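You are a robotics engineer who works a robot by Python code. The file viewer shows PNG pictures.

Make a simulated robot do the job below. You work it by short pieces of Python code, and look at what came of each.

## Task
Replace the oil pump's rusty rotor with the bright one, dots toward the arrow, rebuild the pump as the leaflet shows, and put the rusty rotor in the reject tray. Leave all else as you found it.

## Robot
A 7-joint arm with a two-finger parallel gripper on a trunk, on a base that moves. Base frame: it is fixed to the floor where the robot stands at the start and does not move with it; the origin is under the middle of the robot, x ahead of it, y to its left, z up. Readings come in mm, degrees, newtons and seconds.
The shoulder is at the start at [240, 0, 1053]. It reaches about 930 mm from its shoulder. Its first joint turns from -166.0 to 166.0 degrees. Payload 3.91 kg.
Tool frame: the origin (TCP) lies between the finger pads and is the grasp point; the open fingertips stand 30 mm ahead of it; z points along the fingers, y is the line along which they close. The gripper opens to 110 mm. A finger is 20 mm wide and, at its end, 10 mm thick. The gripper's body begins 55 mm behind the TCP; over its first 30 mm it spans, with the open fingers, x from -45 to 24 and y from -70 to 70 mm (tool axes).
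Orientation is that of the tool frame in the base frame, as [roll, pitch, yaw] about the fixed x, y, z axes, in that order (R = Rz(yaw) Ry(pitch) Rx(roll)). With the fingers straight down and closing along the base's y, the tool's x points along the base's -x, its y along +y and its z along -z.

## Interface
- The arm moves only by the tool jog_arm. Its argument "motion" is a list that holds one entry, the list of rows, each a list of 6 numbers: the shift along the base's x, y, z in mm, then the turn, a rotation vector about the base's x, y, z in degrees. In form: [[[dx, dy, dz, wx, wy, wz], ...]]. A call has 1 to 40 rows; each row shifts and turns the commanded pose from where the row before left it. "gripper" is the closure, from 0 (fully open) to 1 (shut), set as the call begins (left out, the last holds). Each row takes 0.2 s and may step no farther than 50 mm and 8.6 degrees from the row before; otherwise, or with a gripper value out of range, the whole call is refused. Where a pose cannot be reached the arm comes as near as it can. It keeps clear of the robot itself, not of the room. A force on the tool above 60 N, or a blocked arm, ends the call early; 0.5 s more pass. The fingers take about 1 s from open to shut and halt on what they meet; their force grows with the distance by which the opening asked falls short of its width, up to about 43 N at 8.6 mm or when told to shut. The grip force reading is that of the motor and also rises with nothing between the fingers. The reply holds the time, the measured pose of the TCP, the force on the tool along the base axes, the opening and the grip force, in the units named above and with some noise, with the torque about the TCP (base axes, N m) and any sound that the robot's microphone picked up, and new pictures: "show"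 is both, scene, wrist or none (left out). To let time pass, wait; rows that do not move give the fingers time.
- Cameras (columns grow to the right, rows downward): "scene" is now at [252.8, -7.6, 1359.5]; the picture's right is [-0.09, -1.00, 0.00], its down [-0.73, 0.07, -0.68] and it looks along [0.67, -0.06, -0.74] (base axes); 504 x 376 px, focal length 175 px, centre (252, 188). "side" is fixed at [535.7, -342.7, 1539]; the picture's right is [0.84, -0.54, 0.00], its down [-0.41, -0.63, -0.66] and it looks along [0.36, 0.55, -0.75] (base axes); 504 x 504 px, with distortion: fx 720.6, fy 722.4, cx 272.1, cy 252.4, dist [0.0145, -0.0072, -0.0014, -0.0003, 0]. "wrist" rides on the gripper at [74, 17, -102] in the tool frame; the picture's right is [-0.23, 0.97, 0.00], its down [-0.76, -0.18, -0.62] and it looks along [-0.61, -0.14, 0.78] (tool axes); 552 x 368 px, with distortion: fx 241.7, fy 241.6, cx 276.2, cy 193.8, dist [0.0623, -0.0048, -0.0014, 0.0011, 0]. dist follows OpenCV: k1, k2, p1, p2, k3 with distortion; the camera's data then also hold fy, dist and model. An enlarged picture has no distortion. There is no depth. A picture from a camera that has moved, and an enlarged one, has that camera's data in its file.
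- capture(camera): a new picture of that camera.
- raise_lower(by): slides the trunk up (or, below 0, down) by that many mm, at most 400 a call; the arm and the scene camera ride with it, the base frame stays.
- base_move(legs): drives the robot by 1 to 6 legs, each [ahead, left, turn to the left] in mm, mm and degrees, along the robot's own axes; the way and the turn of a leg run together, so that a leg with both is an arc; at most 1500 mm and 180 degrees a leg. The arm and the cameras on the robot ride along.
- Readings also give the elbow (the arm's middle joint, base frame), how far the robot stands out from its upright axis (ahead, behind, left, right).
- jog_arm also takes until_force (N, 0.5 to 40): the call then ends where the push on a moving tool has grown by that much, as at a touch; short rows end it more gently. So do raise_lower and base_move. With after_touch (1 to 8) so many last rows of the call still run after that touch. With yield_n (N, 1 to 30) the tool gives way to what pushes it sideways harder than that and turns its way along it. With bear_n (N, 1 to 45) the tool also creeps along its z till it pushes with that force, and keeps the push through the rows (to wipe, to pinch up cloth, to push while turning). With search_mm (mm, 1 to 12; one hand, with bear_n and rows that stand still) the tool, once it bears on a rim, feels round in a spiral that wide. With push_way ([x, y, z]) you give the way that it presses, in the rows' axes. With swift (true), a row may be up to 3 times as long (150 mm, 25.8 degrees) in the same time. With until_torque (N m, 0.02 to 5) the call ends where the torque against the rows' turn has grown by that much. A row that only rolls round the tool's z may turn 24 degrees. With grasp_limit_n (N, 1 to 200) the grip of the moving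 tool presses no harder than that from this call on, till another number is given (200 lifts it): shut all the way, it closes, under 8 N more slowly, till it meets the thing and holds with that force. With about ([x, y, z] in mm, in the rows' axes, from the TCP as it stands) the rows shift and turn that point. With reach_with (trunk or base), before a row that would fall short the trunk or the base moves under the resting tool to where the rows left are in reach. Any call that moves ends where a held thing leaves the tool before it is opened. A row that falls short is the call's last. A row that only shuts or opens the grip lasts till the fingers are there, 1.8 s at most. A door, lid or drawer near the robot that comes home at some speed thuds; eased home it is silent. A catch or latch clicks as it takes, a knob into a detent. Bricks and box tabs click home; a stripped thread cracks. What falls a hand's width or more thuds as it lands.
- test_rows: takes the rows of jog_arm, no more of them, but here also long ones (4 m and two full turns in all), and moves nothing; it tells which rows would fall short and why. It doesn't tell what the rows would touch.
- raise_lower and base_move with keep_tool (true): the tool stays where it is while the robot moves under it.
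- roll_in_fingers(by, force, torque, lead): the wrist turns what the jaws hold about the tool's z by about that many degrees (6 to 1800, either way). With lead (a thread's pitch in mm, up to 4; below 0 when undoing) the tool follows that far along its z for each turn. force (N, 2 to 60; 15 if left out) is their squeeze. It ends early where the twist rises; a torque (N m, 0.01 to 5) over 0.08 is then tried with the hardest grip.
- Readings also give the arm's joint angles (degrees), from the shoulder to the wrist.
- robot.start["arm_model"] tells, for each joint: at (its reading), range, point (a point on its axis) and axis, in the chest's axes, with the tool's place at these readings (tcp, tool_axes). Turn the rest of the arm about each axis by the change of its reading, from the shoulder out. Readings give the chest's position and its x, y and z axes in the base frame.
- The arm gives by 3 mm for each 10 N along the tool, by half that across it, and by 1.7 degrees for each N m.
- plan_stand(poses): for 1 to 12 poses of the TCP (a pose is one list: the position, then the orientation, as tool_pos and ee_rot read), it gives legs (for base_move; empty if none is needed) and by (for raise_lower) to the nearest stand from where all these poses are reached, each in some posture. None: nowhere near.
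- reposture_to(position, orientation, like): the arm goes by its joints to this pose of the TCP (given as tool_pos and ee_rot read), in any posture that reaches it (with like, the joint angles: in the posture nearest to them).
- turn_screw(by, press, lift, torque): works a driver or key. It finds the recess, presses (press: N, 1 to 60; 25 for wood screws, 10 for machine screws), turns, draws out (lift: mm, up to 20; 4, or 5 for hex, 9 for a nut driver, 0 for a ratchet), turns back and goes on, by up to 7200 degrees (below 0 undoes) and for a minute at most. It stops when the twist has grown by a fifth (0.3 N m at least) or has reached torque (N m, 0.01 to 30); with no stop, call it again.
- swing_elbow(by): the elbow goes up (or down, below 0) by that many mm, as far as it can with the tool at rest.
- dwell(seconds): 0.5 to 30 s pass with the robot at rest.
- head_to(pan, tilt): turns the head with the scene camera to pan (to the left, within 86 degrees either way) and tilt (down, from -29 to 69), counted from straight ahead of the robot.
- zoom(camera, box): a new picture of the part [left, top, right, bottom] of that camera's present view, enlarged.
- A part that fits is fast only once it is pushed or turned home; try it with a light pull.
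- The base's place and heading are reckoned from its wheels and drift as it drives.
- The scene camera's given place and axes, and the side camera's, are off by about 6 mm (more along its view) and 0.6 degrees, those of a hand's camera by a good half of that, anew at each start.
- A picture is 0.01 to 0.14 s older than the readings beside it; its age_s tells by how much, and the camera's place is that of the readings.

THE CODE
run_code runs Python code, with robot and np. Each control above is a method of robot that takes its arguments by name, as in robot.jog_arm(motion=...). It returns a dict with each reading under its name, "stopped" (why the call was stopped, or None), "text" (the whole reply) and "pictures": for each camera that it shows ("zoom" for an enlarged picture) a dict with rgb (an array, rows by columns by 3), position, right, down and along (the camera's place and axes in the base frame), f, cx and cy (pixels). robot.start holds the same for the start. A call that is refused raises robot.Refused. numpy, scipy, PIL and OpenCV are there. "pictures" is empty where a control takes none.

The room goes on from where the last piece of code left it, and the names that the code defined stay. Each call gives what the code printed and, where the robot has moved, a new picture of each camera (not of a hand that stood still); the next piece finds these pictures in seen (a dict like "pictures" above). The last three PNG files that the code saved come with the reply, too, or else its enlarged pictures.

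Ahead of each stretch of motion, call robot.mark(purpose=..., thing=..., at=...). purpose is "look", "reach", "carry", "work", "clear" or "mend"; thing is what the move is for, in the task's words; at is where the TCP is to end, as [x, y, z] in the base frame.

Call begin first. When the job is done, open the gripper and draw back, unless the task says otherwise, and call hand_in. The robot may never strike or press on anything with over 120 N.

Request:
begin()

```text
The code runs in /workdir/runs/start0.
time_s: 0.0
tool_pos: [434.9, 233.8, 992.4]
ee_rot: [-179.9, -0.1, 180.0]
contact_force: [-0.7, 0.1, 0.4]
torque: [-0.01, 0.0, 0.0]
gripper_width: 110.0
grip_force: 0.0
joint angles: [-116.4, 92.0, 63.6, 135.6, 69.1, 106.6, 157.3]
elbow: [108.9, 337.7, 1079.9]
trunk travel left (down, up): [-568.0, 114.0]
robot x, y, heading: [1.3, -0.7, 0.3]
stands out: [483.0, 340.0, 405.0, 340.0]
chest position: [140.4, -0.4, 1053.5]
chest axes: [[1.0, 0.0, 0.0], [0.0, 1.0, 0.0], [0.0, 0.0, 1.0]]
head pan, tilt: [-5.3, 47.5]
at 0 s; pictures: scene, wrist, side
```

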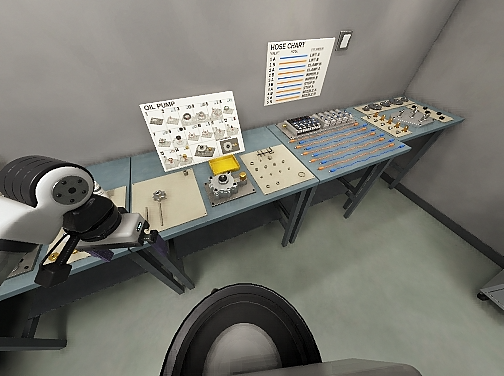

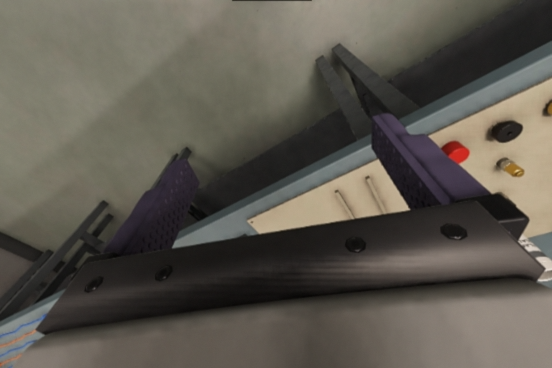

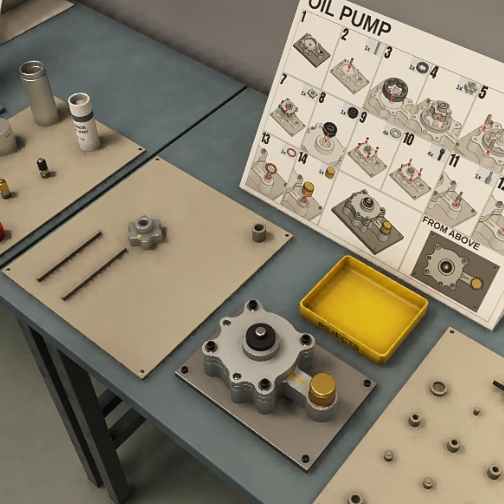

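```python
from PIL import Image
import os
print(robot.start.keys())
print(robot.start['arm_model'])
def save(p,name,scale=1):
    im=Image.fromarray(p['rgb'].astype(np.uint8))
    if scale!=1: im=im.resize((int(im.width*scale),int(im.height*scale)),Image.LANCZOS)
    im.save(name)
def zoom(cam,box,name=None):
    r=robot.zoom(camera=cam,box=box)
    p=r['pictures']['zoom']
    if name: save(p,name)
    return p
z1=zoom('side',[235,0,504,330],'a.png')
z2=zoom('scene',[130,85,255,175],'b.png')
z3=zoom('scene',[120,130,330,250],'c.png')
print({k:v for k,v in z1.items() if k!='rgb'}, z1['rgb'].shape)
```

```text
dict_keys(['stopped', 'text', 'time_s', 'tool_pos', 'ee_rot', 'contact_force', 'torque', 'gripper_width', 'grip_force', 'joint angles', 'elbow', 'trunk travel left (down, up)', 'robot x, y, heading', 'stands out', 'chest position', 'chest axes', 'head pan, tilt', 'pictures', 'arm_model'])
{'at': [-116.45, 91.96, 63.6, 135.59, 69.13, 106.65, 157.31], 'range': [[-164.0, 164.0], [-66.0, 124.0], [-147.0, 147.0], [2.0, 147.0], [-164.0, 164.0], [-115.0, 115.0], [-172.0, 172.0]], 'point': [[100.0, 0.0, 100.0], [100.0, 0.0, 0.0], [51.9, 96.6, 3.7], [-31.7, 335.7, 28.0], [79.5, 325.0, 73.0], [295.9, 234.5, 143.2], [295.9, 234.5, 73.2]], 'axis': [[0.0, 0.0, -1.0], [0.8954, 0.4454, 0.0], [-0.4451, 0.8948, 0.0342], [0.3844, 0.2254, -0.8952], [0.8839, -0.3695, 0.2865], [0.3857, 0.9226, 0.0], [0.0, 0.0, -1.0]], 'slides': [False, False, False, False, False, False, False], 'tcp': [295.9, 234.5, -61.8], 'tool_axes': [[-1.0, -0.0001, 0.0], [-0.0001, 1.0, 0.0], [0.0, 0.0, -1.0]]}
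{'position': array([ 535.7, -342.7, 1539. ]), 'right': array([ 0.8392, -0.5438,  0.    ]), 'down': array([-0.4089, -0.6311, -0.6592]), 'along': array([ 0.3585,  0.5532, -0.752 ]), 'f': 1105.9, 'cx': 102.5, 'cy': 385.1, 'age_s': 0.108} (504, 504, 3)
at 0 s; pictures: a.png, b.png, c.png
```

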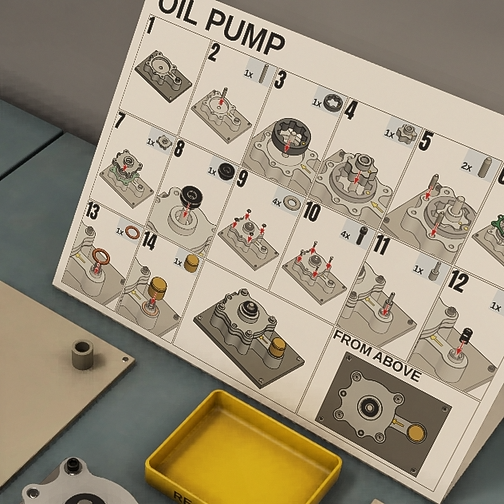

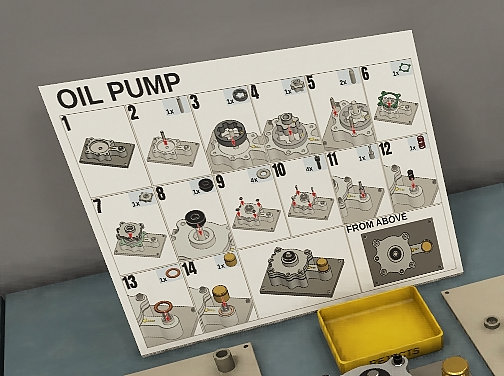

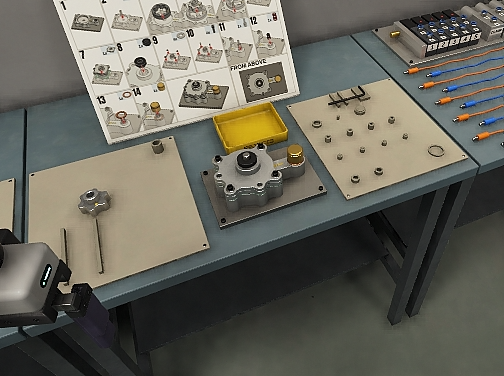

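```python
def montage(ps,cols,name,scale=1):
    ims=[Image.fromarray(p['rgb'].astype(np.uint8)) for p in ps]
    w=max(i.width for i in ims);h=max(i.height for i in ims)
    rows=(len(ims)+cols-1)//cols
    M=Image.new('RGB',(w*cols,h*rows))
    for k,i in enumerate(ims): M.paste(i,((k%cols)*w,(k//cols)*h))
    if scale!=1: M=M.resize((int(M.width*scale),int(M.height*scale)),Image.LANCZOS)
    M.save(name)
montage([zoom('side',b) for b in ([285,5,375,95],[360,40,450,130],[420,60,504,144],[262,65,352,155],[340,105,430,195],[420,135,504,219])],3,'a.png')
montage([zoom('side',b) for b in ([245,130,335,220],[325,170,415,260],[410,210,504,304])],3,'b.png')
montage([zoom('scene',b) for b in ([205,95,240,121],[205,115,240,141])],2,'c.png')
```

```text
at 0 s; pictures: a.png, b.png, c.png
```

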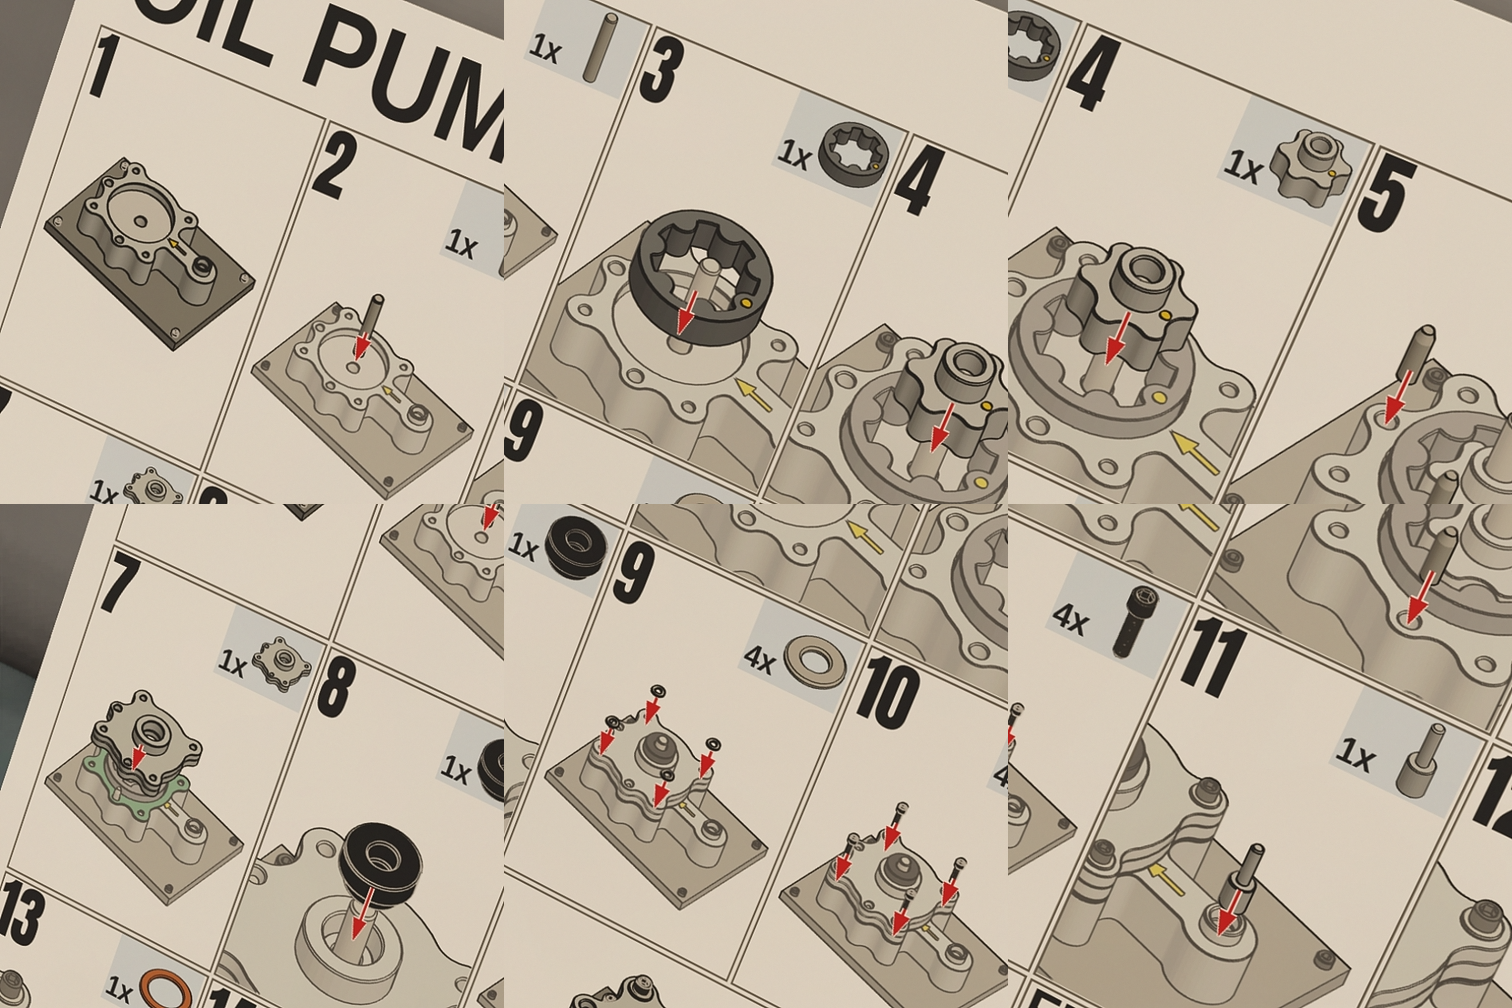

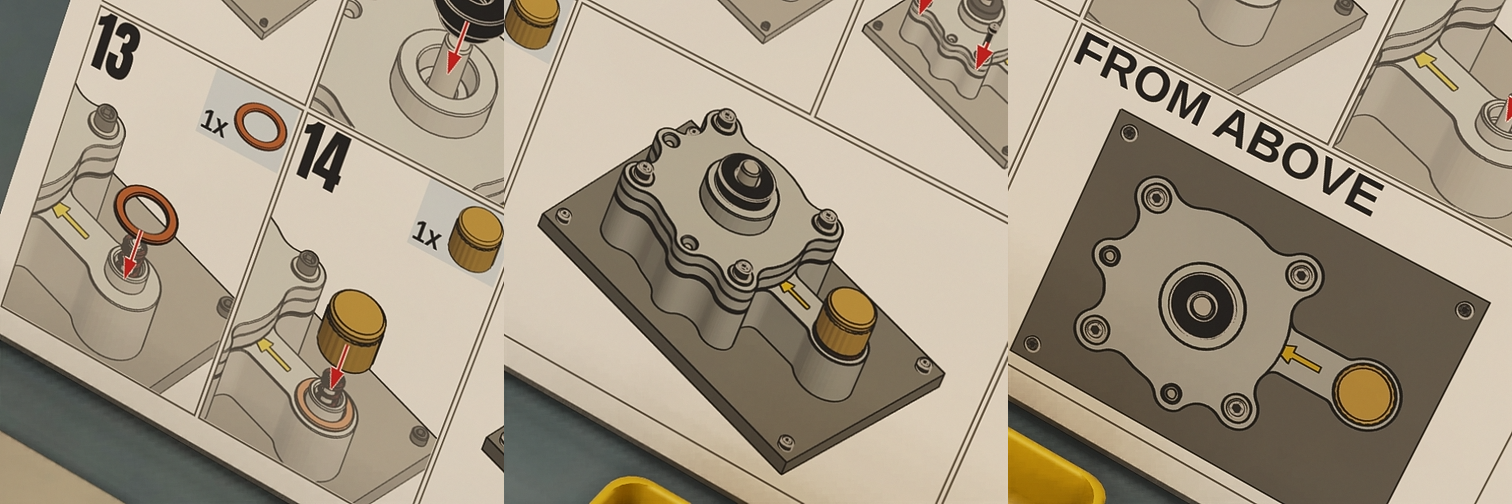

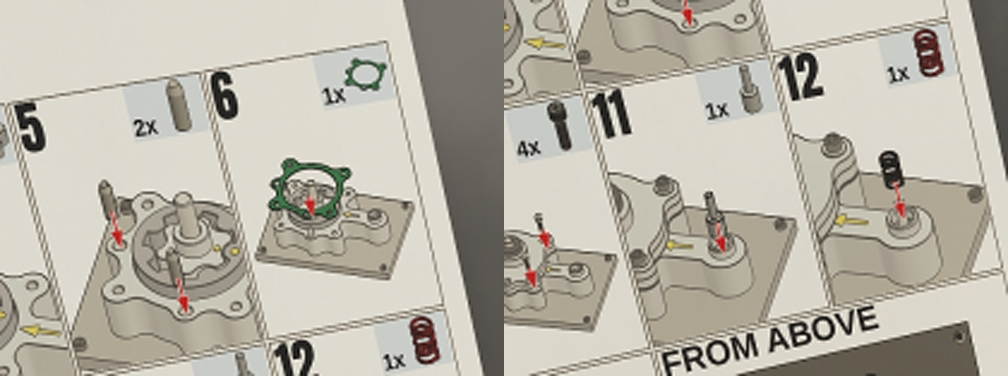

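```python
montage([zoom('side',b) for b in ([190,285,310,405],[255,340,355,440],[105,190,190,275],[20,205,145,330],[220,195,304,279],[364,330,504,470])],3,'a.png')
montage([zoom('scene',b) for b in ([200,160,260,205],[235,140,320,203],[130,165,215,229],[245,145,285,175])],2,'b.png')
```

```text
at 0 s; pictures: a.png, b.png
```

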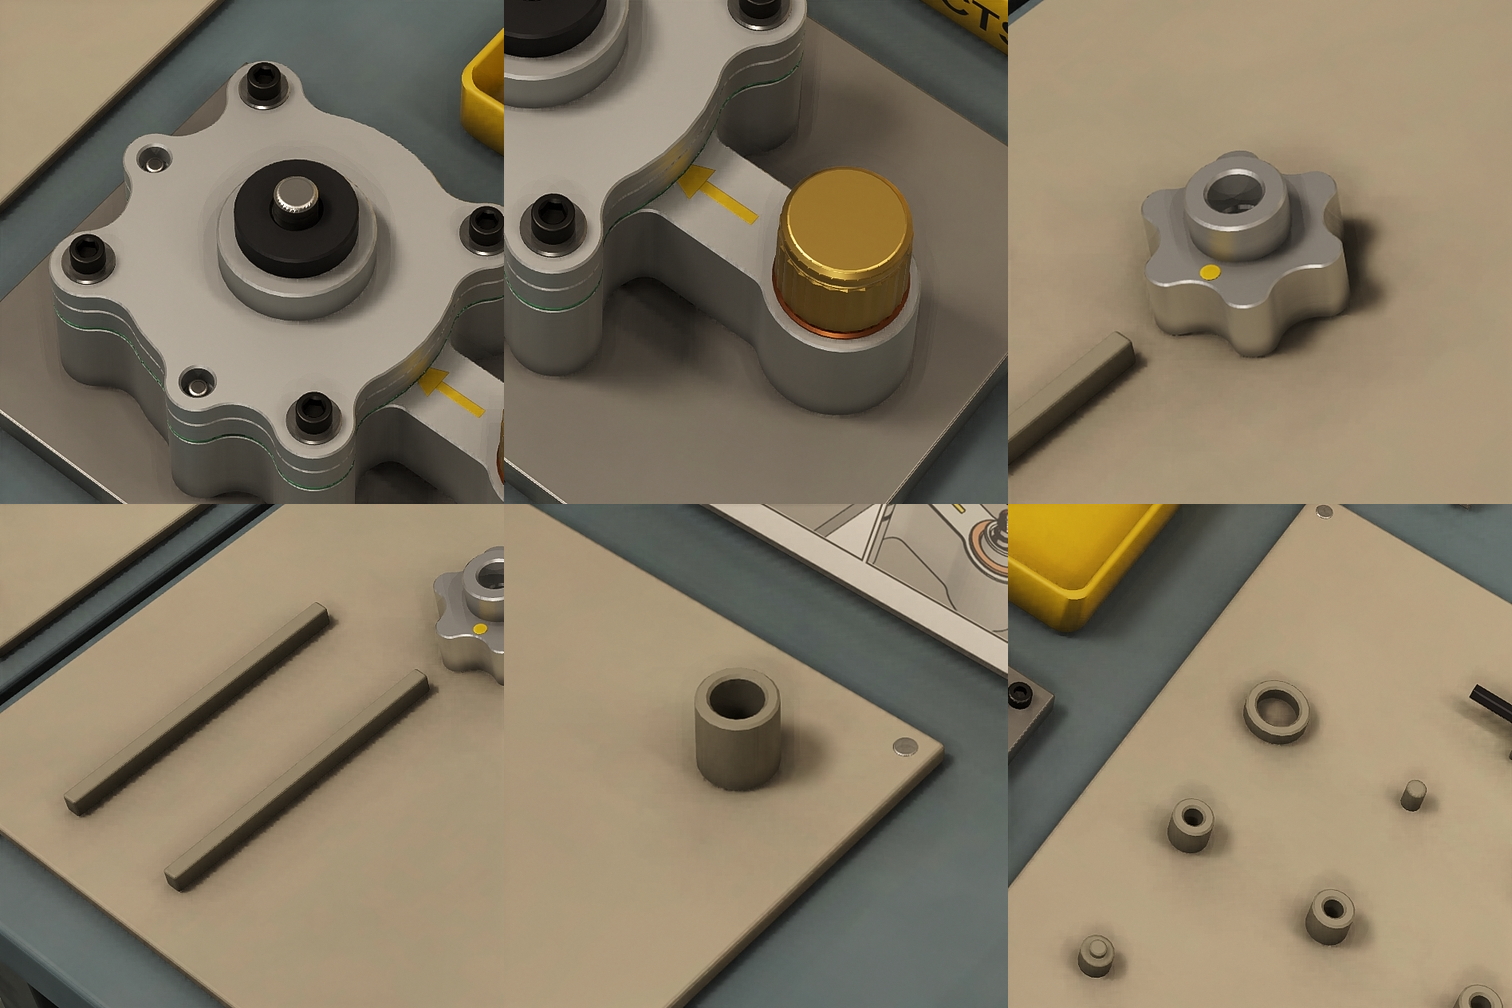

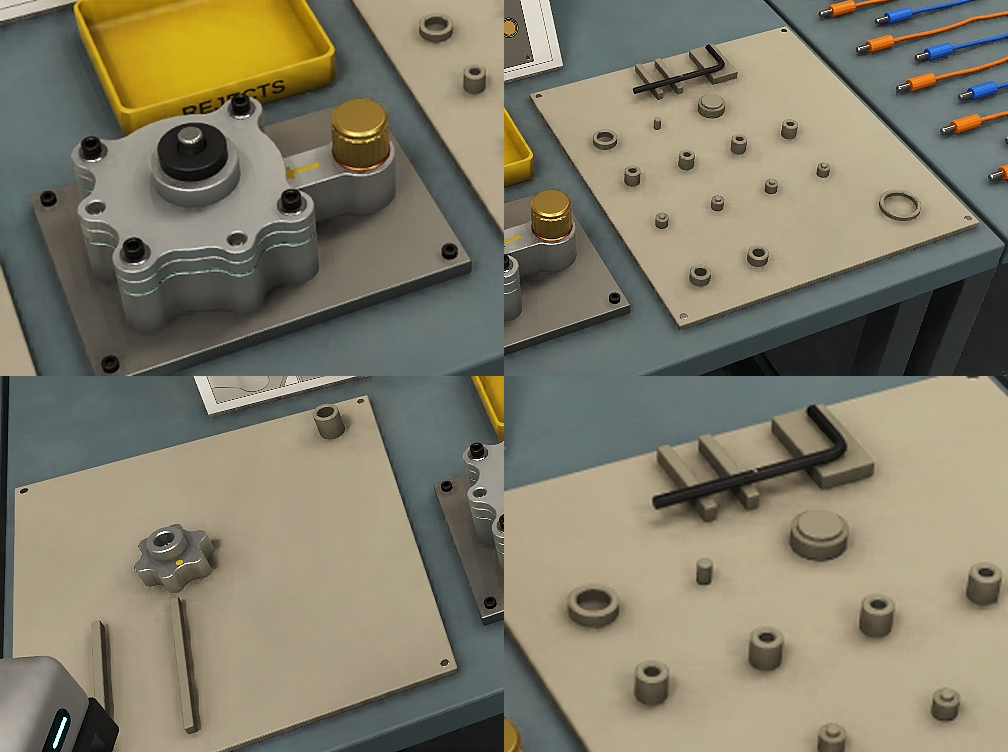

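```python
import cv2
from scipy.spatial.transform import Rotation as Rot
np.set_printoptions(precision=2,suppress=True,linewidth=150)
def ray(p,u,v):
    if 'dist' in p and p.get('dist') is not None:
        K=np.array([[p['f'],0,p['cx']],[0,p.get('fy',p['f']),p['cy']],[0,0,1]])
        x,y=cv2.undistortPoints(np.array([[[u,v]]],float),K,np.array(p['dist'],float))[0,0]
    else:
        x=(u-p['cx'])/p['f'];y=(v-p['cy'])/p['f']
    d=np.array(p['along'])+x*np.array(p['right'])+y*np.array(p['down'])
    return np.array(p['position'],float),d/np.linalg.norm(d)
def onz(p,u,v,z):
    o,d=ray(p,u,v);return o+d*(z-o[2])/d[2]
def tri(*obs):
    A=np.zeros((3,3));b=np.zeros(3)
    rs=[ray(*o) for o in obs]
    for o,d in rs:
        M=np.eye(3)-np.outer(d,d);A+=M;b+=M@o
    X=np.linalg.solve(A,b)
    return X,[round(float(np.linalg.norm(np.cross(X-o,d))),2) for o,d in rs]
def proj(p,X):
    q=np.asarray(X,float)-p['position']
    z=q@p['along']
    return np.stack([p['cx']+p['f']*(q@p['right'])/z,p['cy']+p['f']*(q@p['down'])/z],-1)
zs=zoom('side',[190,285,310,405],'a.png')
zc=zoom('scene',[200,160,260,205]);save(zc,'b.png',2)
zk=zoom('scene',[252,143,282,165]);save(zk,'c.png',2)
for k,p in robot.start['pictures'].items(): print(k,{a:b for a,b in p.items() if a!='rgb'})
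print({a:b for a,b in zk.items() if a!='rgb'})
```

```text
scene {'position': array([ 252.8,   -7.6, 1359.5]), 'right': array([-0.09, -1.  ,  0.  ]), 'down': array([-0.73,  0.07, -0.68]), 'along': array([ 0.67, -0.06, -0.74]), 'f': 174.9, 'cx': 252.0, 'cy': 188.0, 'age_s': 0.052}
wrist {'position': array([ 362.2,  251. , 1092. ]), 'right': array([0.23, 0.97, 0.  ]), 'down': array([ 0.76, -0.18,  0.62]), 'along': array([ 0.61, -0.14, -0.78]), 'f': 241.7, 'cx': 276.2, 'cy': 193.8, 'fy': 241.6, 'dist': array([ 0.06, -0.  , -0.  ,  0.  ,  0.  ]), 'model': 'radial', 'age_s': 0.018}
side {'position': array([ 535.7, -342.7, 1539. ]), 'right': array([ 0.84, -0.54,  0.  ]), 'down': array([-0.41, -0.63, -0.66]), 'along': array([ 0.36,  0.55, -0.75]), 'f': 720.6, 'cx': 272.1, 'cy': 252.4, 'fy': 722.4, 'dist': array([ 0.01, -0.01, -0.  , -0.  ,  0.  ]), 'model': 'radial', 'age_s': 0.108}
{'position': array([ 252.8,   -7.6, 1359.5]), 'right': array([-0.09, -1.  ,  0.  ]), 'down': array([-0.73,  0.07, -0.68]), 'along': array([ 0.67, -0.06, -0.74]), 'f': 2798.4, 'cx': 12.0, 'cy': 732.0, 'age_s': 0.052}
at 0 s; pictures: a.png, b.png, c.png
```

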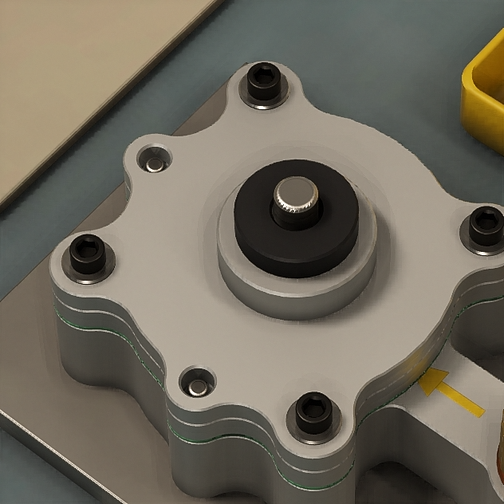

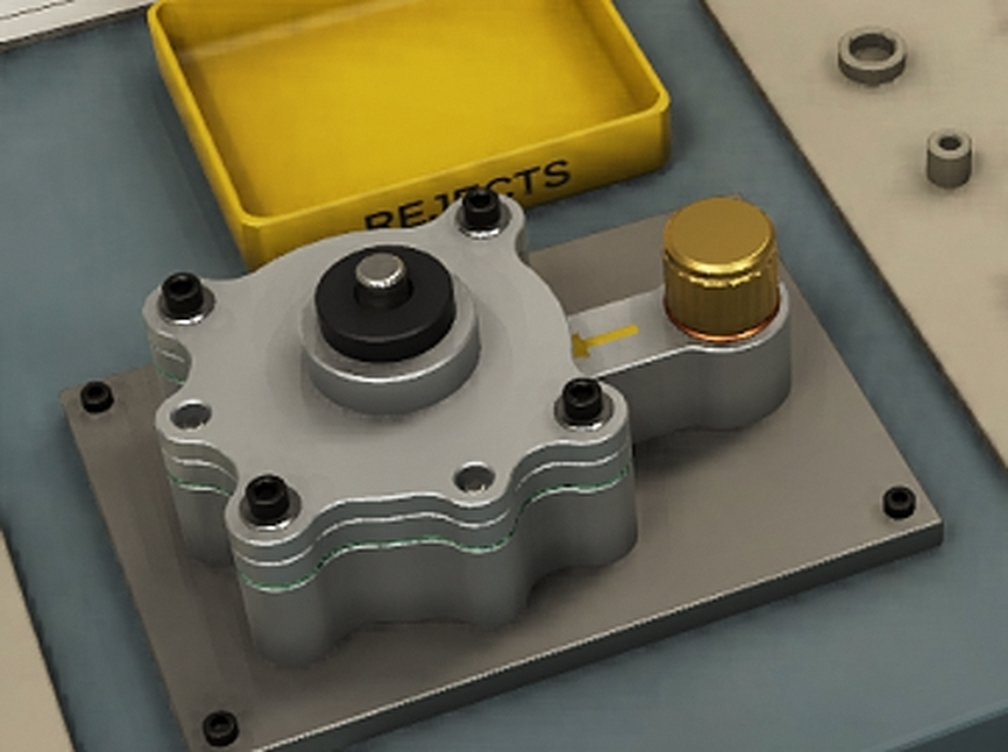

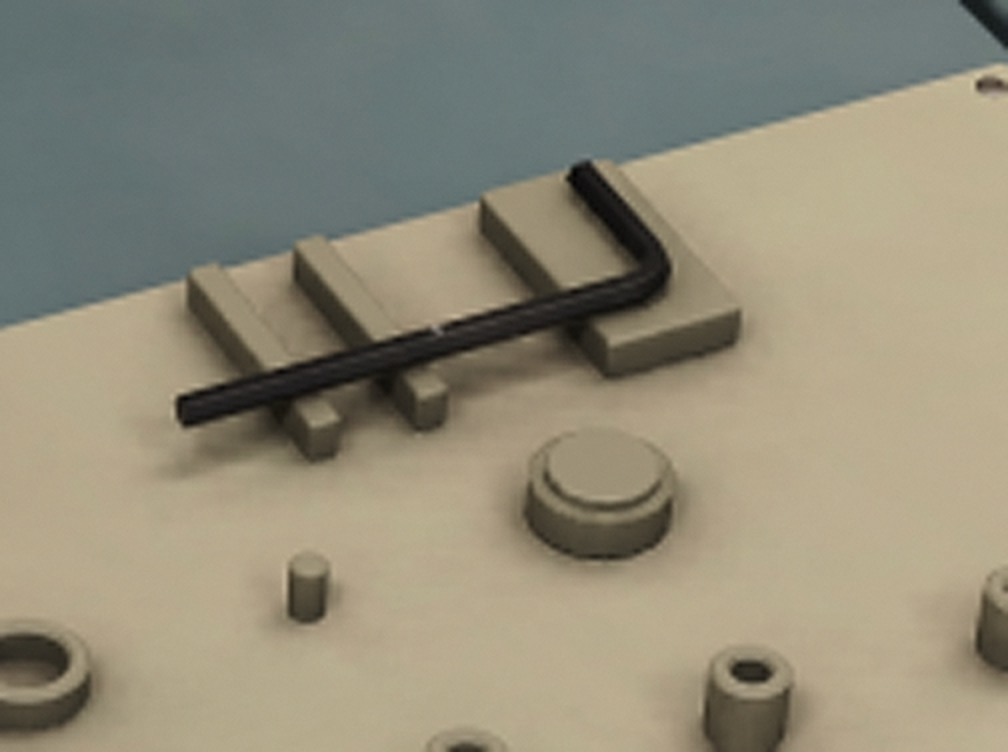

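```python
pairs={'sBL':((263,73),(181,286)),'sFL':((87,248),(265,491)),'sFR':((314,406),(582,392)),'sBR':((487,219),(481,204)),'shaft':((296,192),(379,268)),'d1':((154,158),(190,413)),'d2':((197,381),(474,477))}
for k,(a,b) in pairs.items():
    print(k,*tri((zs,*a),(zc,b[0]/2,b[1]/2)))
zs2=zoom('side',[160,240,504,504]);save(zs2,'a.png',2)
zc2=zoom('scene',[190,135,325,215]);save(zc2,'b.png',2)
zs3=zoom('side',[0,140,310,400]);save(zs3,'c.png',2)
```

```text
sBL [806.4  118.65 838.27] [0.73, 0.73]
sFL [733.49  93.87 837.83] [0.78, 0.78]
sFR [759.22  17.17 838.08] [0.9, 0.9]
sBR [832.66  42.26 836.37] [0.72, 0.72]
shaft [783.94  64.72 860.94] [1.05, 1.05]
d1 [766.93 114.61 831.57] [1.2, 1.2]
d2 [738.99  44.36 831.59] [1.01, 1.01]
at 0 s; pictures: a.png, b.png, c.png
```

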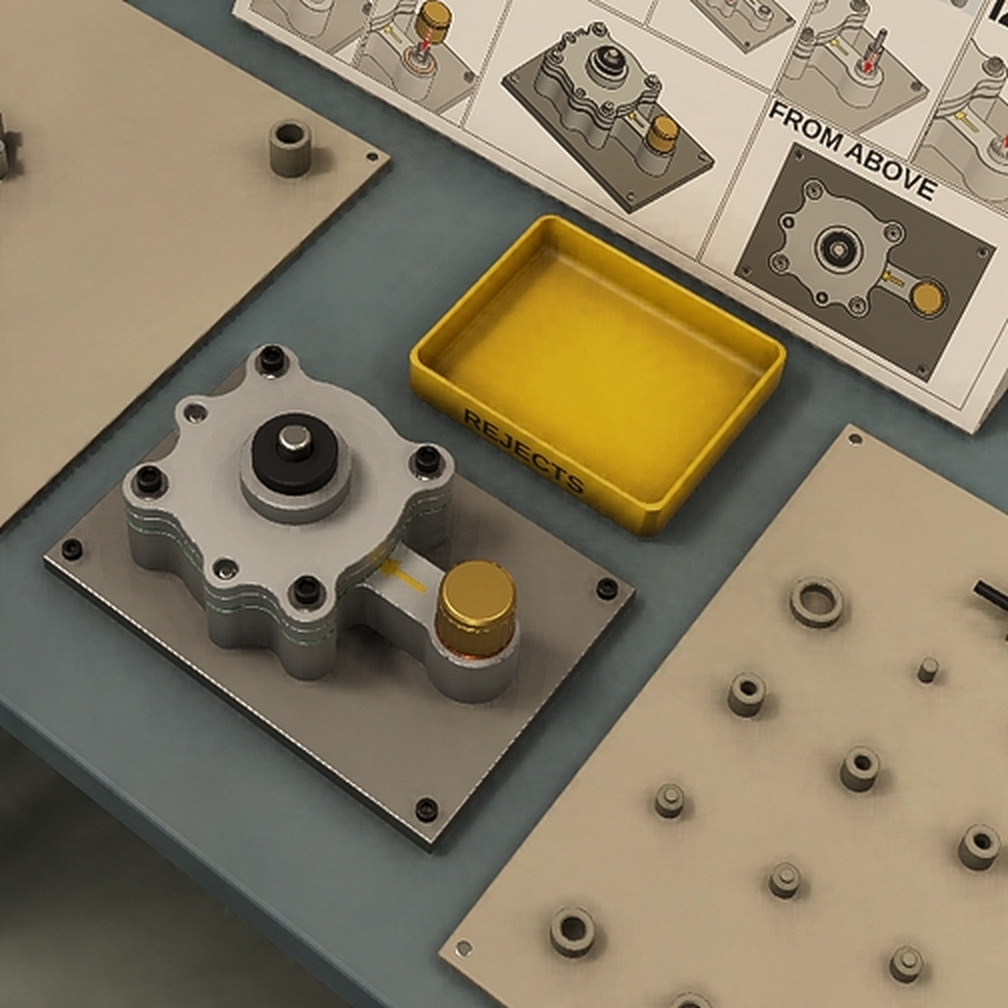

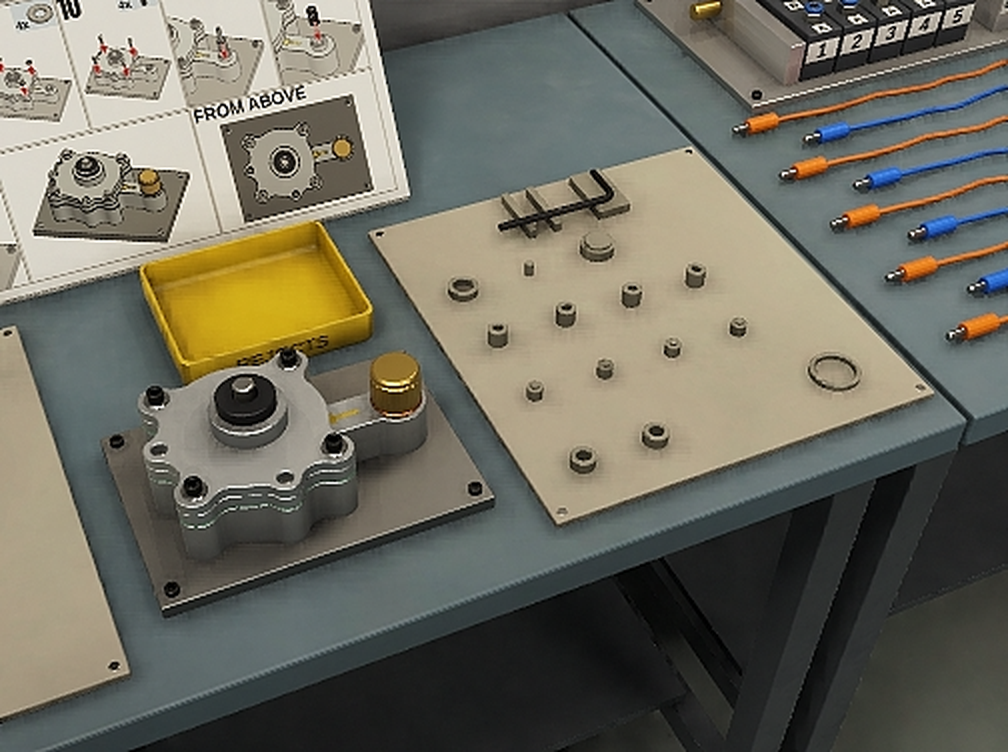

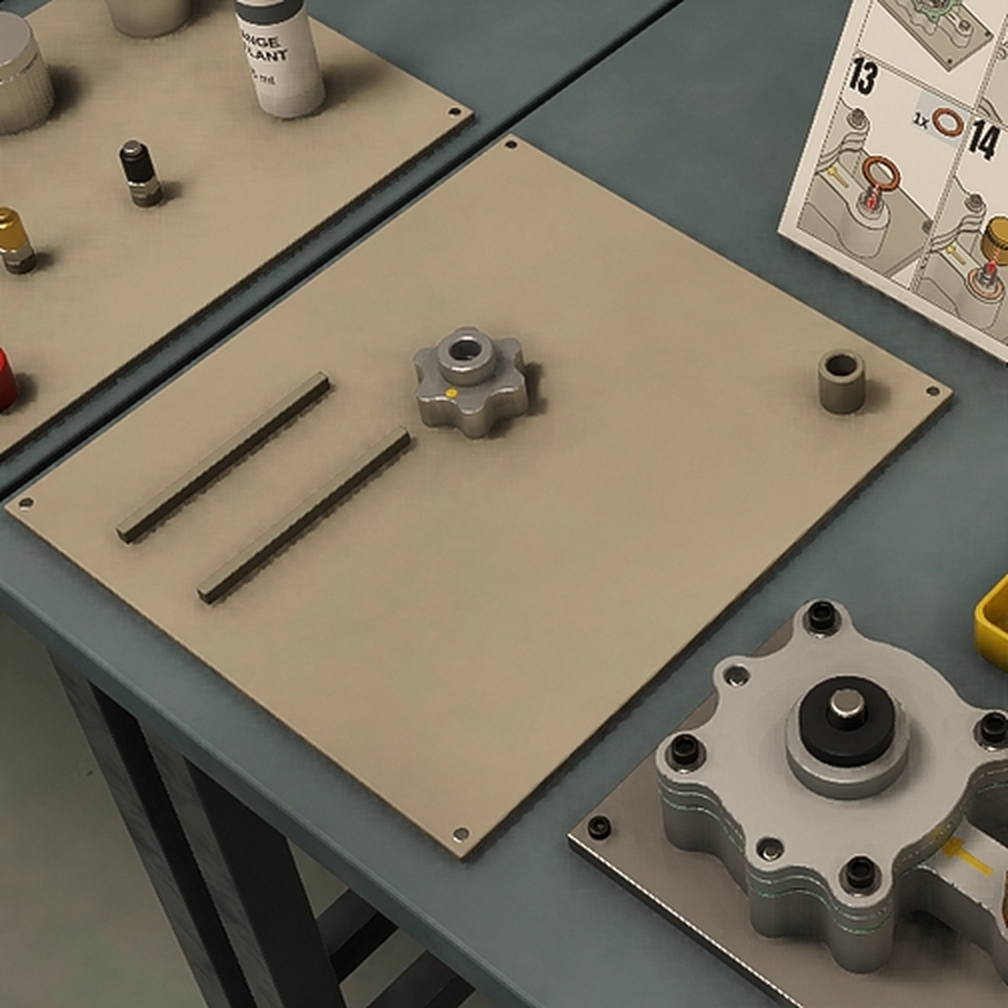

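```python
pairs2={'matBL':((854,439),(380,234)),'matFL':((463,948),(562,512)),'ring':((817,596),(463,285)),'t1':((747,688),(498,329)),'t2':((861,762),(566,308)),'t3':((980,840),(632,289)),
'w1':((670,794),(535,386)),'w2':((786,874),(605,364)),'w3':((907,957),(673,343)),'p1':((572,925),(582,455)),'plFL':((71,547),(171,588)),'plFR':((427,807),(475,487)),'cap':((478,591),(395,370)),'keytip':((977,588),(499,227))}
P0={}
for k,(a,b) in pairs2.items():
    X,e=tri((zs2,a[0]/2,a[1]/2),(zc2,b[0]/2,b[1]/2));P0[k]=X;print(k,X,e)
for k,(u,v) in {'tip':(180,411),'bend':(660,275),'short':(578,170),'blockFL':(608,347),'blockFR':(740,311),'r1':(320,420),'r2':(428,390)}.items():
    print(k,onz(zk,u/2,v/2,P0['keytip'][2]))
zm=P0['matFL'][2]
for k,(u,v,h) in {'rotor':(467,346,24),'r1a':(122,530,6),'r1b':(324,378,6),'r2a':(204,591,6),'r2b':(405,432,6),'tube':(842,365,20),'mFR':(461,833,0),'mFL':(26,502,0)}.items():
    print(k,onz(zs3,u/2,v/2,zm+h))
print(onz(zs2,300,185,zm))
```

```text
matBL [1018.94  -19.32  778.7 ] [2.11, 2.11]
matFL [ 743.97 -112.04  779.6 ] [1.43, 1.43]
ring [948.63 -72.77 785.34] [1.63, 1.63]
t1 [894.85 -90.98 790.86] [1.76, 1.76]
t2 [ 911.19 -138.62  790.98] [2.11, 2.11]
t3 [ 927.35 -186.18  790.34] [2.16, 2.16]
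w1 [ 842.33 -108.6   787.93] [1.56, 1.56]
w2 [ 858.87 -156.32  787.25] [1.87, 1.87]
w3 [ 874.87 -203.88  787.14] [1.85, 1.85]
p1 [ 780.06 -129.05  788.19] [1.69, 1.69]
plFL [702.77 111.42 787.68] [0.78, 0.78]
plFR [761.93 -62.46 786.75] [1.29, 1.29]
cap [812.79 -19.92 837.23] [0.96, 0.96]
keytip [1005.83 -105.05  787.95] [3.2, 3.2]
tip [1009.22 -103.32  787.95]
bend [1039.72 -189.7   787.95]
short [1071.73 -180.57  787.95]
blockFL [1020.23 -177.48  787.95]
blockFR [1028.25 -201.56  787.95]
r1 [1004.63 -126.33  787.95]
r2 [1011.15 -145.44  787.95]
rotor [766.13 345.   803.6 ]
r1a [605.12 344.48 785.6 ]
r1b [710.6 378.4 785.6]
r2a [621.38 295.99 785.6 ]
r2b [726.75 330.27 785.6 ]
tube [898.25 250.43 799.6 ]
mFR [659.11 140.32 779.6 ]
mFL [577.27 386.48 779.6 ]
[946.79  68.26 779.6 ]
at 0 s; pictures: none, as the robot has not moved
```

```python
from scipy.optimize import least_squares
AM=robot.start['arm_model']
def fk(q):
    R=np.array(AM['tool_axes']).T; p=np.array(AM['tcp'],float)
    pts=[np.array(x,float) for x in AM['point']]
    for i in range(6,-1,-1):
        a=np.array(AM['axis'][i]);a=a/np.linalg.norm(a)
        Ri=Rot.from_rotvec(a*np.radians(q[i]-AM['at'][i])).as_matrix()
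        c=np.array(AM['point'][i],float)
        p=Ri@(p-c)+c;R=Ri@R
        for j in range(i+1,7): pts[j]=Ri@(pts[j]-c)+c
    return p,R,pts
TH=18.8
U=np.array([np.cos(np.radians(TH)),np.sin(np.radians(TH)),0]);V=np.array([-U[1],U[0],0]);Z=np.array([0,0,1.])
def Rdown(az):
    # fingers down, tool x (camera side) at azimuth az
    x=np.array([np.cos(np.radians(az)),np.sin(np.radians(az)),0]);z=-Z
    return np.column_stack([x,np.cross(z,x),z])
def rpy(R): return Rot.from_matrix(R).as_euler('xyz',degrees=True)
def ik(p,R,base,hd,q0,chz=1053.5):
    Rb=Rot.from_euler('z',hd,degrees=True).as_matrix()
    ch=np.array([base[0],base[1],0])+Rb@np.array([140,0,chz])
    pc=Rb.T@(np.array(p)-ch);Rc=Rb.T@R
    lo,hi=np.array(AM['range']).T
    def f(q):
        pp,RR,pts=fk(q)
        return np.r_[pp-pc,Rot.from_matrix(RR@Rc.T).as_rotvec()*300,(pts[3][2]-60)*0.01]
    s=least_squares(f,np.clip(q0,lo+1,hi-1),bounds=(lo,hi))
    return s.x,np.linalg.norm(s.fun[:6])
base=140*U-250*V
print(base)
q0=np.array(AM['at'])
Rk=Rot.from_rotvec(U*np.radians(45)).as_matrix()@Rdown(TH-90)
print(Rk)
for n,p,R in [('pump',[783,65,865],Rdown(TH-150)),('pumpHi',[783,65,950],Rdown(TH-90)),('key',[1030,-180,810],Rk),('t4',[943,-234,825],Rdown(TH-150)),('rails',[665,337,825],Rdown(TH-120)),('rotor',[766,345,825],Rdown(TH-120))]:
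    print(n,*ik(p,R,base,TH,np.array([-60,80,70,100,70,90,60.])))
```

```text
[ 213.1  -191.55    0.  ]
[[ 0.23 -0.95 -0.23]
 [-0.67 -0.32  0.67]
 [-0.71 -0.   -0.71]]
pump [-72.07  99.81  92.22 126.5   83.38  82.41  96.21] 1.0765603362890721e-13
pumpHi [-71.99  98.4   77.75 124.09  76.14  95.27  36.36] 1.7780795124772345e-13
key [ 22.21 104.15 147.    53.25  63.4   97.31  31.91] 0.00011524738534980732
t4 [-16.15 100.84 102.78  99.89  81.22  75.73  68.58] 6.042824262448036e-13
rails [-94.55 100.79 102.29 102.74  81.91  75.8  113.99] 7.845328412765511e-13
rotor [-78.44 101.05 105.06  88.88  78.28  75.45 112.53] 3.078383557417362e-13
at 0 s; pictures: none, as the robot has not moved
```

```python
st=robot.start
x0,y0,h0=st['robot x, y, heading']
th=np.radians(TH-h0)
M=np.array([[np.sin(th)/th,-(1-np.cos(th))/th],[(1-np.cos(th))/th,np.sin(th)/th]])
d=Rot.from_euler('z',-h0,degrees=True).apply(base-np.array([x0,y0,0]))[:2]
a,l=np.linalg.solve(M,d)
end=base+Rot.from_euler('z',TH,degrees=True).apply([434,234,992])
robot.mark(purpose='reach',thing='oil pump',at=end.tolist())
last=robot.base_move(legs=[[float(a),float(l),float(TH-h0)]])
print(last['text'])
```

```text
time_s: 2.6
tool_pos: [549.7, 175.2, 991.5]
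ee_rot: [180.0, -0.1, -160.8]
contact_force: [-0.4, -0.1, -0.4]
torque: [0.01, -0.03, 0.0]
gripper_width: 110.0
grip_force: 0.0
joint angles: [-116.4, 92.0, 63.6, 135.6, 69.1, 106.6, 157.3]
elbow: [205.8, 161.3, 1080.7]
trunk travel left (down, up): [-568.0, 114.0]
robot x, y, heading: [215.2, -187.4, 19.3]
stands out: [483.0, 340.0, 405.0, 340.0]
chest position: [348.4, -142.3, 1053.5]
chest axes: [[0.944, 0.3298, -0.0001], [-0.3298, 0.944, 0.0001], [0.0002, 0.0, 1.0]]
head pan, tilt: [-5.3, 47.5]
at 3 s; pictures: scene, wrist, side
```

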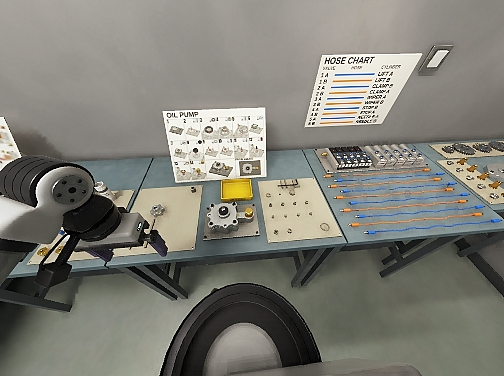

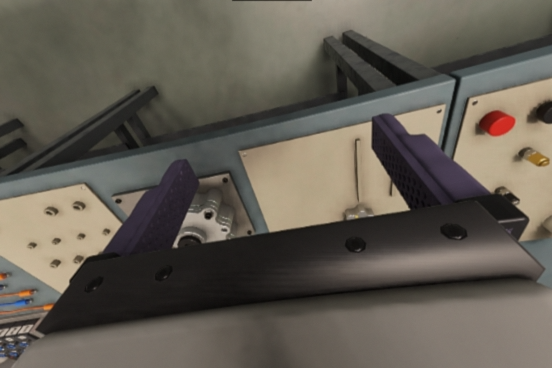

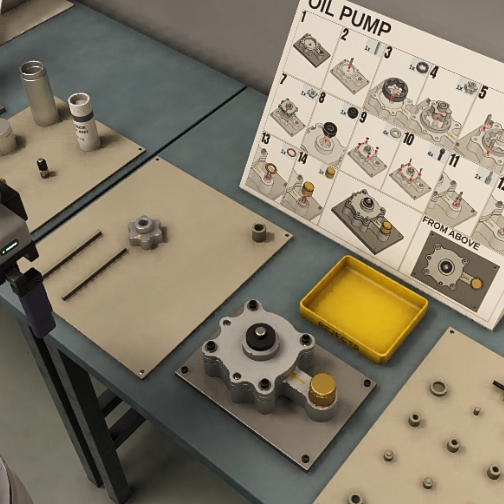

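```python
sc1=zoom('scene',[198,196,264,245]);save(sc1,'a.png',2)
sc2=zoom('scene',[254,172,346,246]);save(sc2,'b.png',2)
sA=zoom('side',[196,292,280,376]);sB=zoom('side',[240,322,324,406])
montage([sA,sB],2,'c.png',1.6)
```

```text
at 3 s; pictures: a.png, b.png, c.png
```

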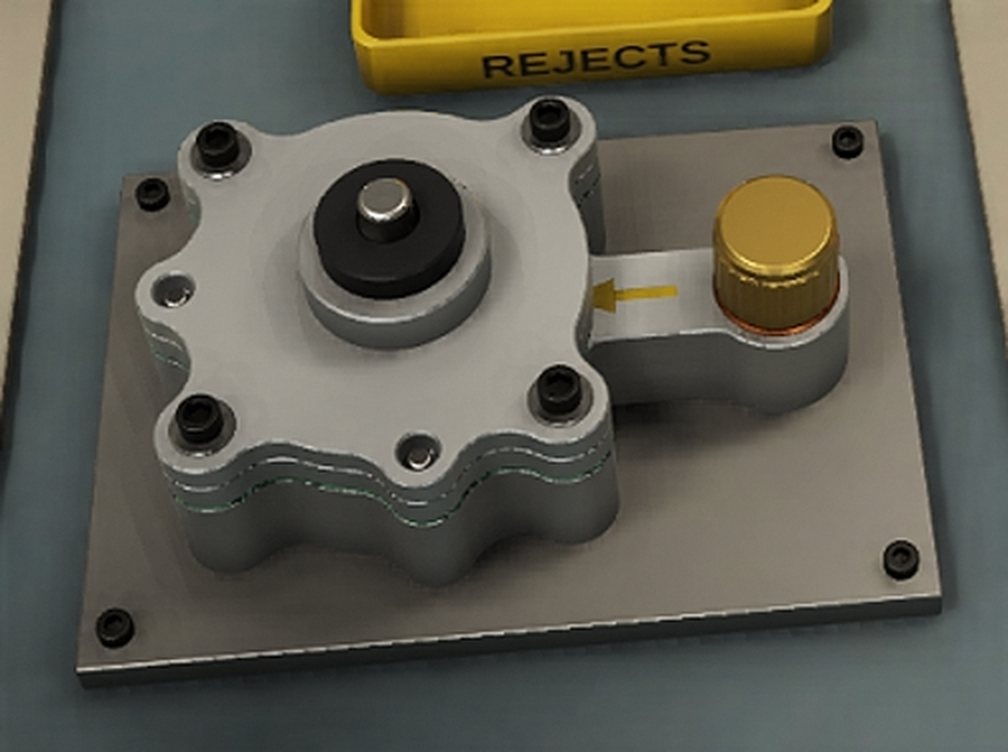

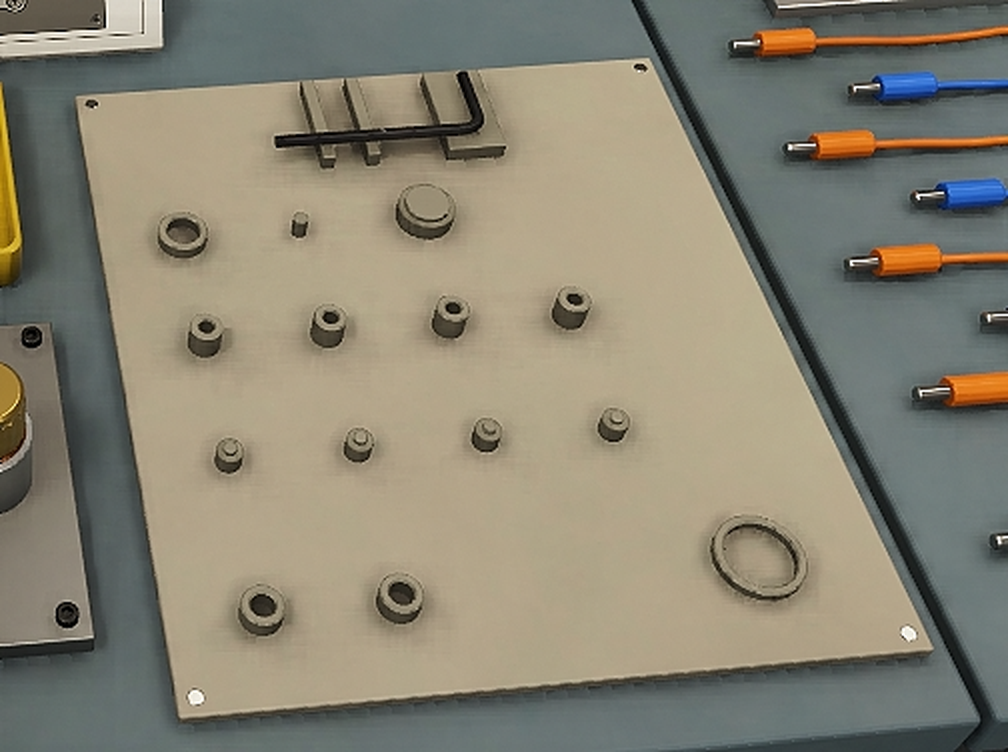

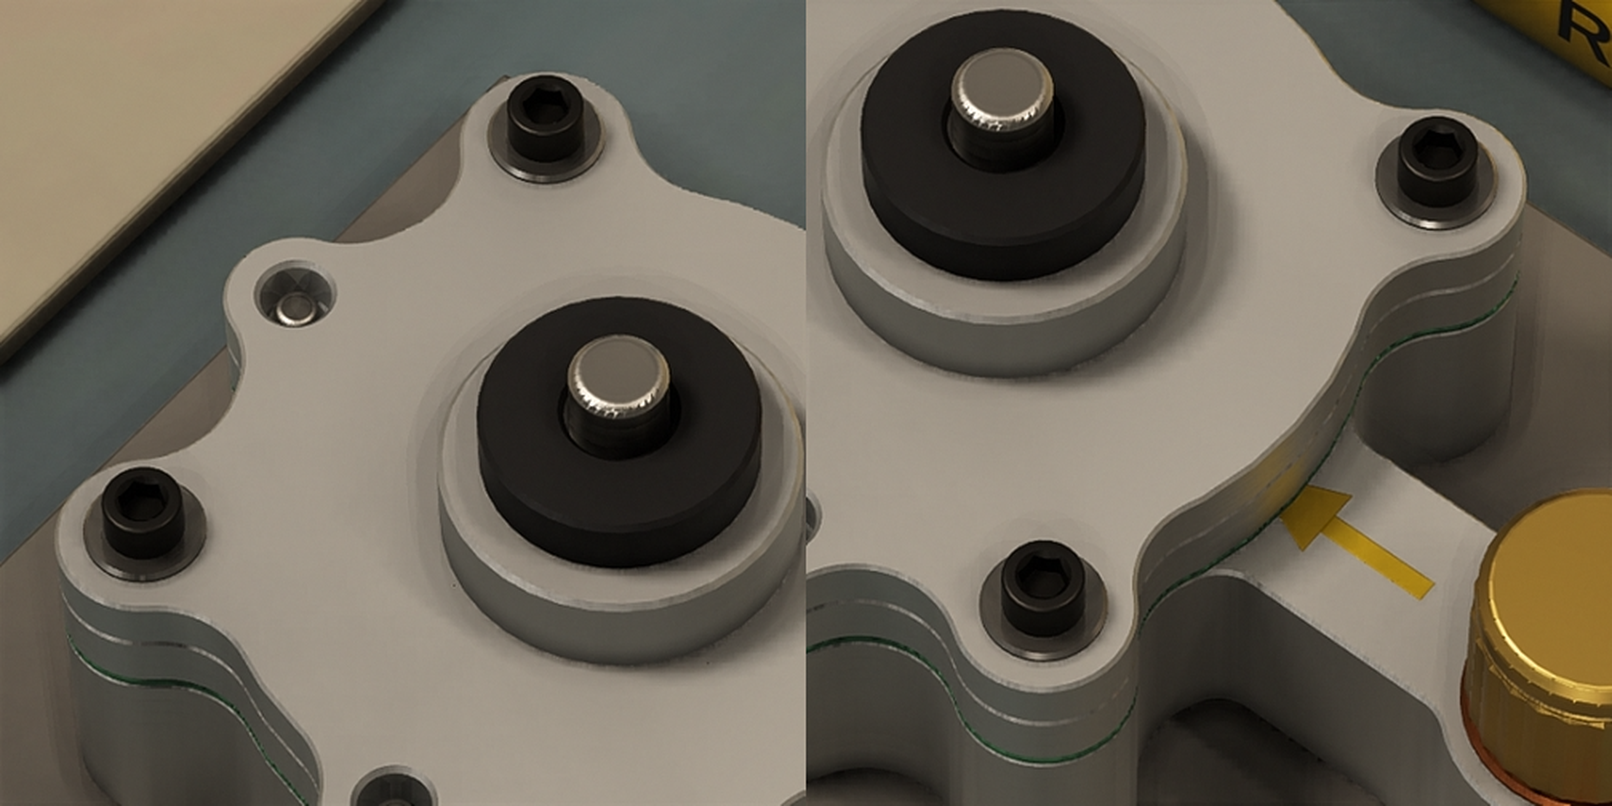

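```python
from scipy.spatial.transform import Slerp
import pickle
def Rof(r): return Rot.from_euler('xyz',r['ee_rot'],degrees=True).as_matrix()
def azof(R): return np.degrees(np.arctan2(R[1,0],R[0,0]))
def read(n=6):
    rs=[robot.capture(camera='wrist') for _ in range(n)]
    return rs
rs=read(6)
print(rs[0].keys())
print(rs[0]['text'])
```

```text
dict_keys(['stopped', 'text', 'taken', 'pictures'])
taken
at 3 s; pictures: none, as the robot has not moved
```

```python
np.set_printoptions(precision=4)
for r in rs:
    p=r['pictures']['wrist'];print(p['position'],p['right'],p['along'],p['age_s'])
for r,p in ((st,st['pictures']['wrist']),(last,seen['wrist'])):
    R=Rof(r);print(R.T@(p['position']-r['tool_pos']),R.T@p['right'],R.T@p['down'],R.T@p['along'])
np.set_printoptions(precision=2)
w=zoom('wrist',[90,100,250,270]);w2=zoom('wrist',[340,90,540,240]);montage([w,w2],2,'a.png',1.5)
print({a:b for a,b in w.items() if a!='rgb'})
```

```text
[ 473.7  167.6 1092.7] [-0.1079  0.9942  0.0005] [ 0.6204  0.0677 -0.7814] 0.027
[ 473.7  167.6 1092.7] [-0.1079  0.9942  0.0005] [ 0.6204  0.0677 -0.7814] 0.027
[ 473.7  167.6 1092.7] [-0.1079  0.9942  0.0005] [ 0.6204  0.0677 -0.7814] 0.027
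[ 473.7  167.6 1092.7] [-0.1079  0.9942  0.0005] [ 0.6204  0.0677 -0.7814] 0.027
[ 473.7  167.6 1092.7] [-0.1079  0.9942  0.0005] [ 0.6204  0.0677 -0.7814] 0.027
[ 473.7  167.6 1092.7] [-0.1079  0.9942  0.0005] [ 0.6204  0.0677 -0.7814] 0.027
[ 72.8737  17.0264 -99.5028] [-0.2265  0.974  -0.0024] [-0.7605 -0.1784 -0.6243] [-0.6085 -0.1396  0.7812]
[  74.4485   17.8166 -101.0702] [-0.2251  0.9744 -0.0009] [-0.7601 -0.1761 -0.6253] [-0.6095 -0.1401  0.7803]
{'position': array([ 473.7,  167.6, 1092.7]), 'right': array([-0.11,  0.99,  0.  ]), 'down': array([0.78, 0.08, 0.62]), 'along': array([ 0.62,  0.07, -0.78]), 'f': 533.5, 'cx': 503.9, 'cy': 204.7, 'age_s': 0.027}
at 3 s; pictures: a.png
```

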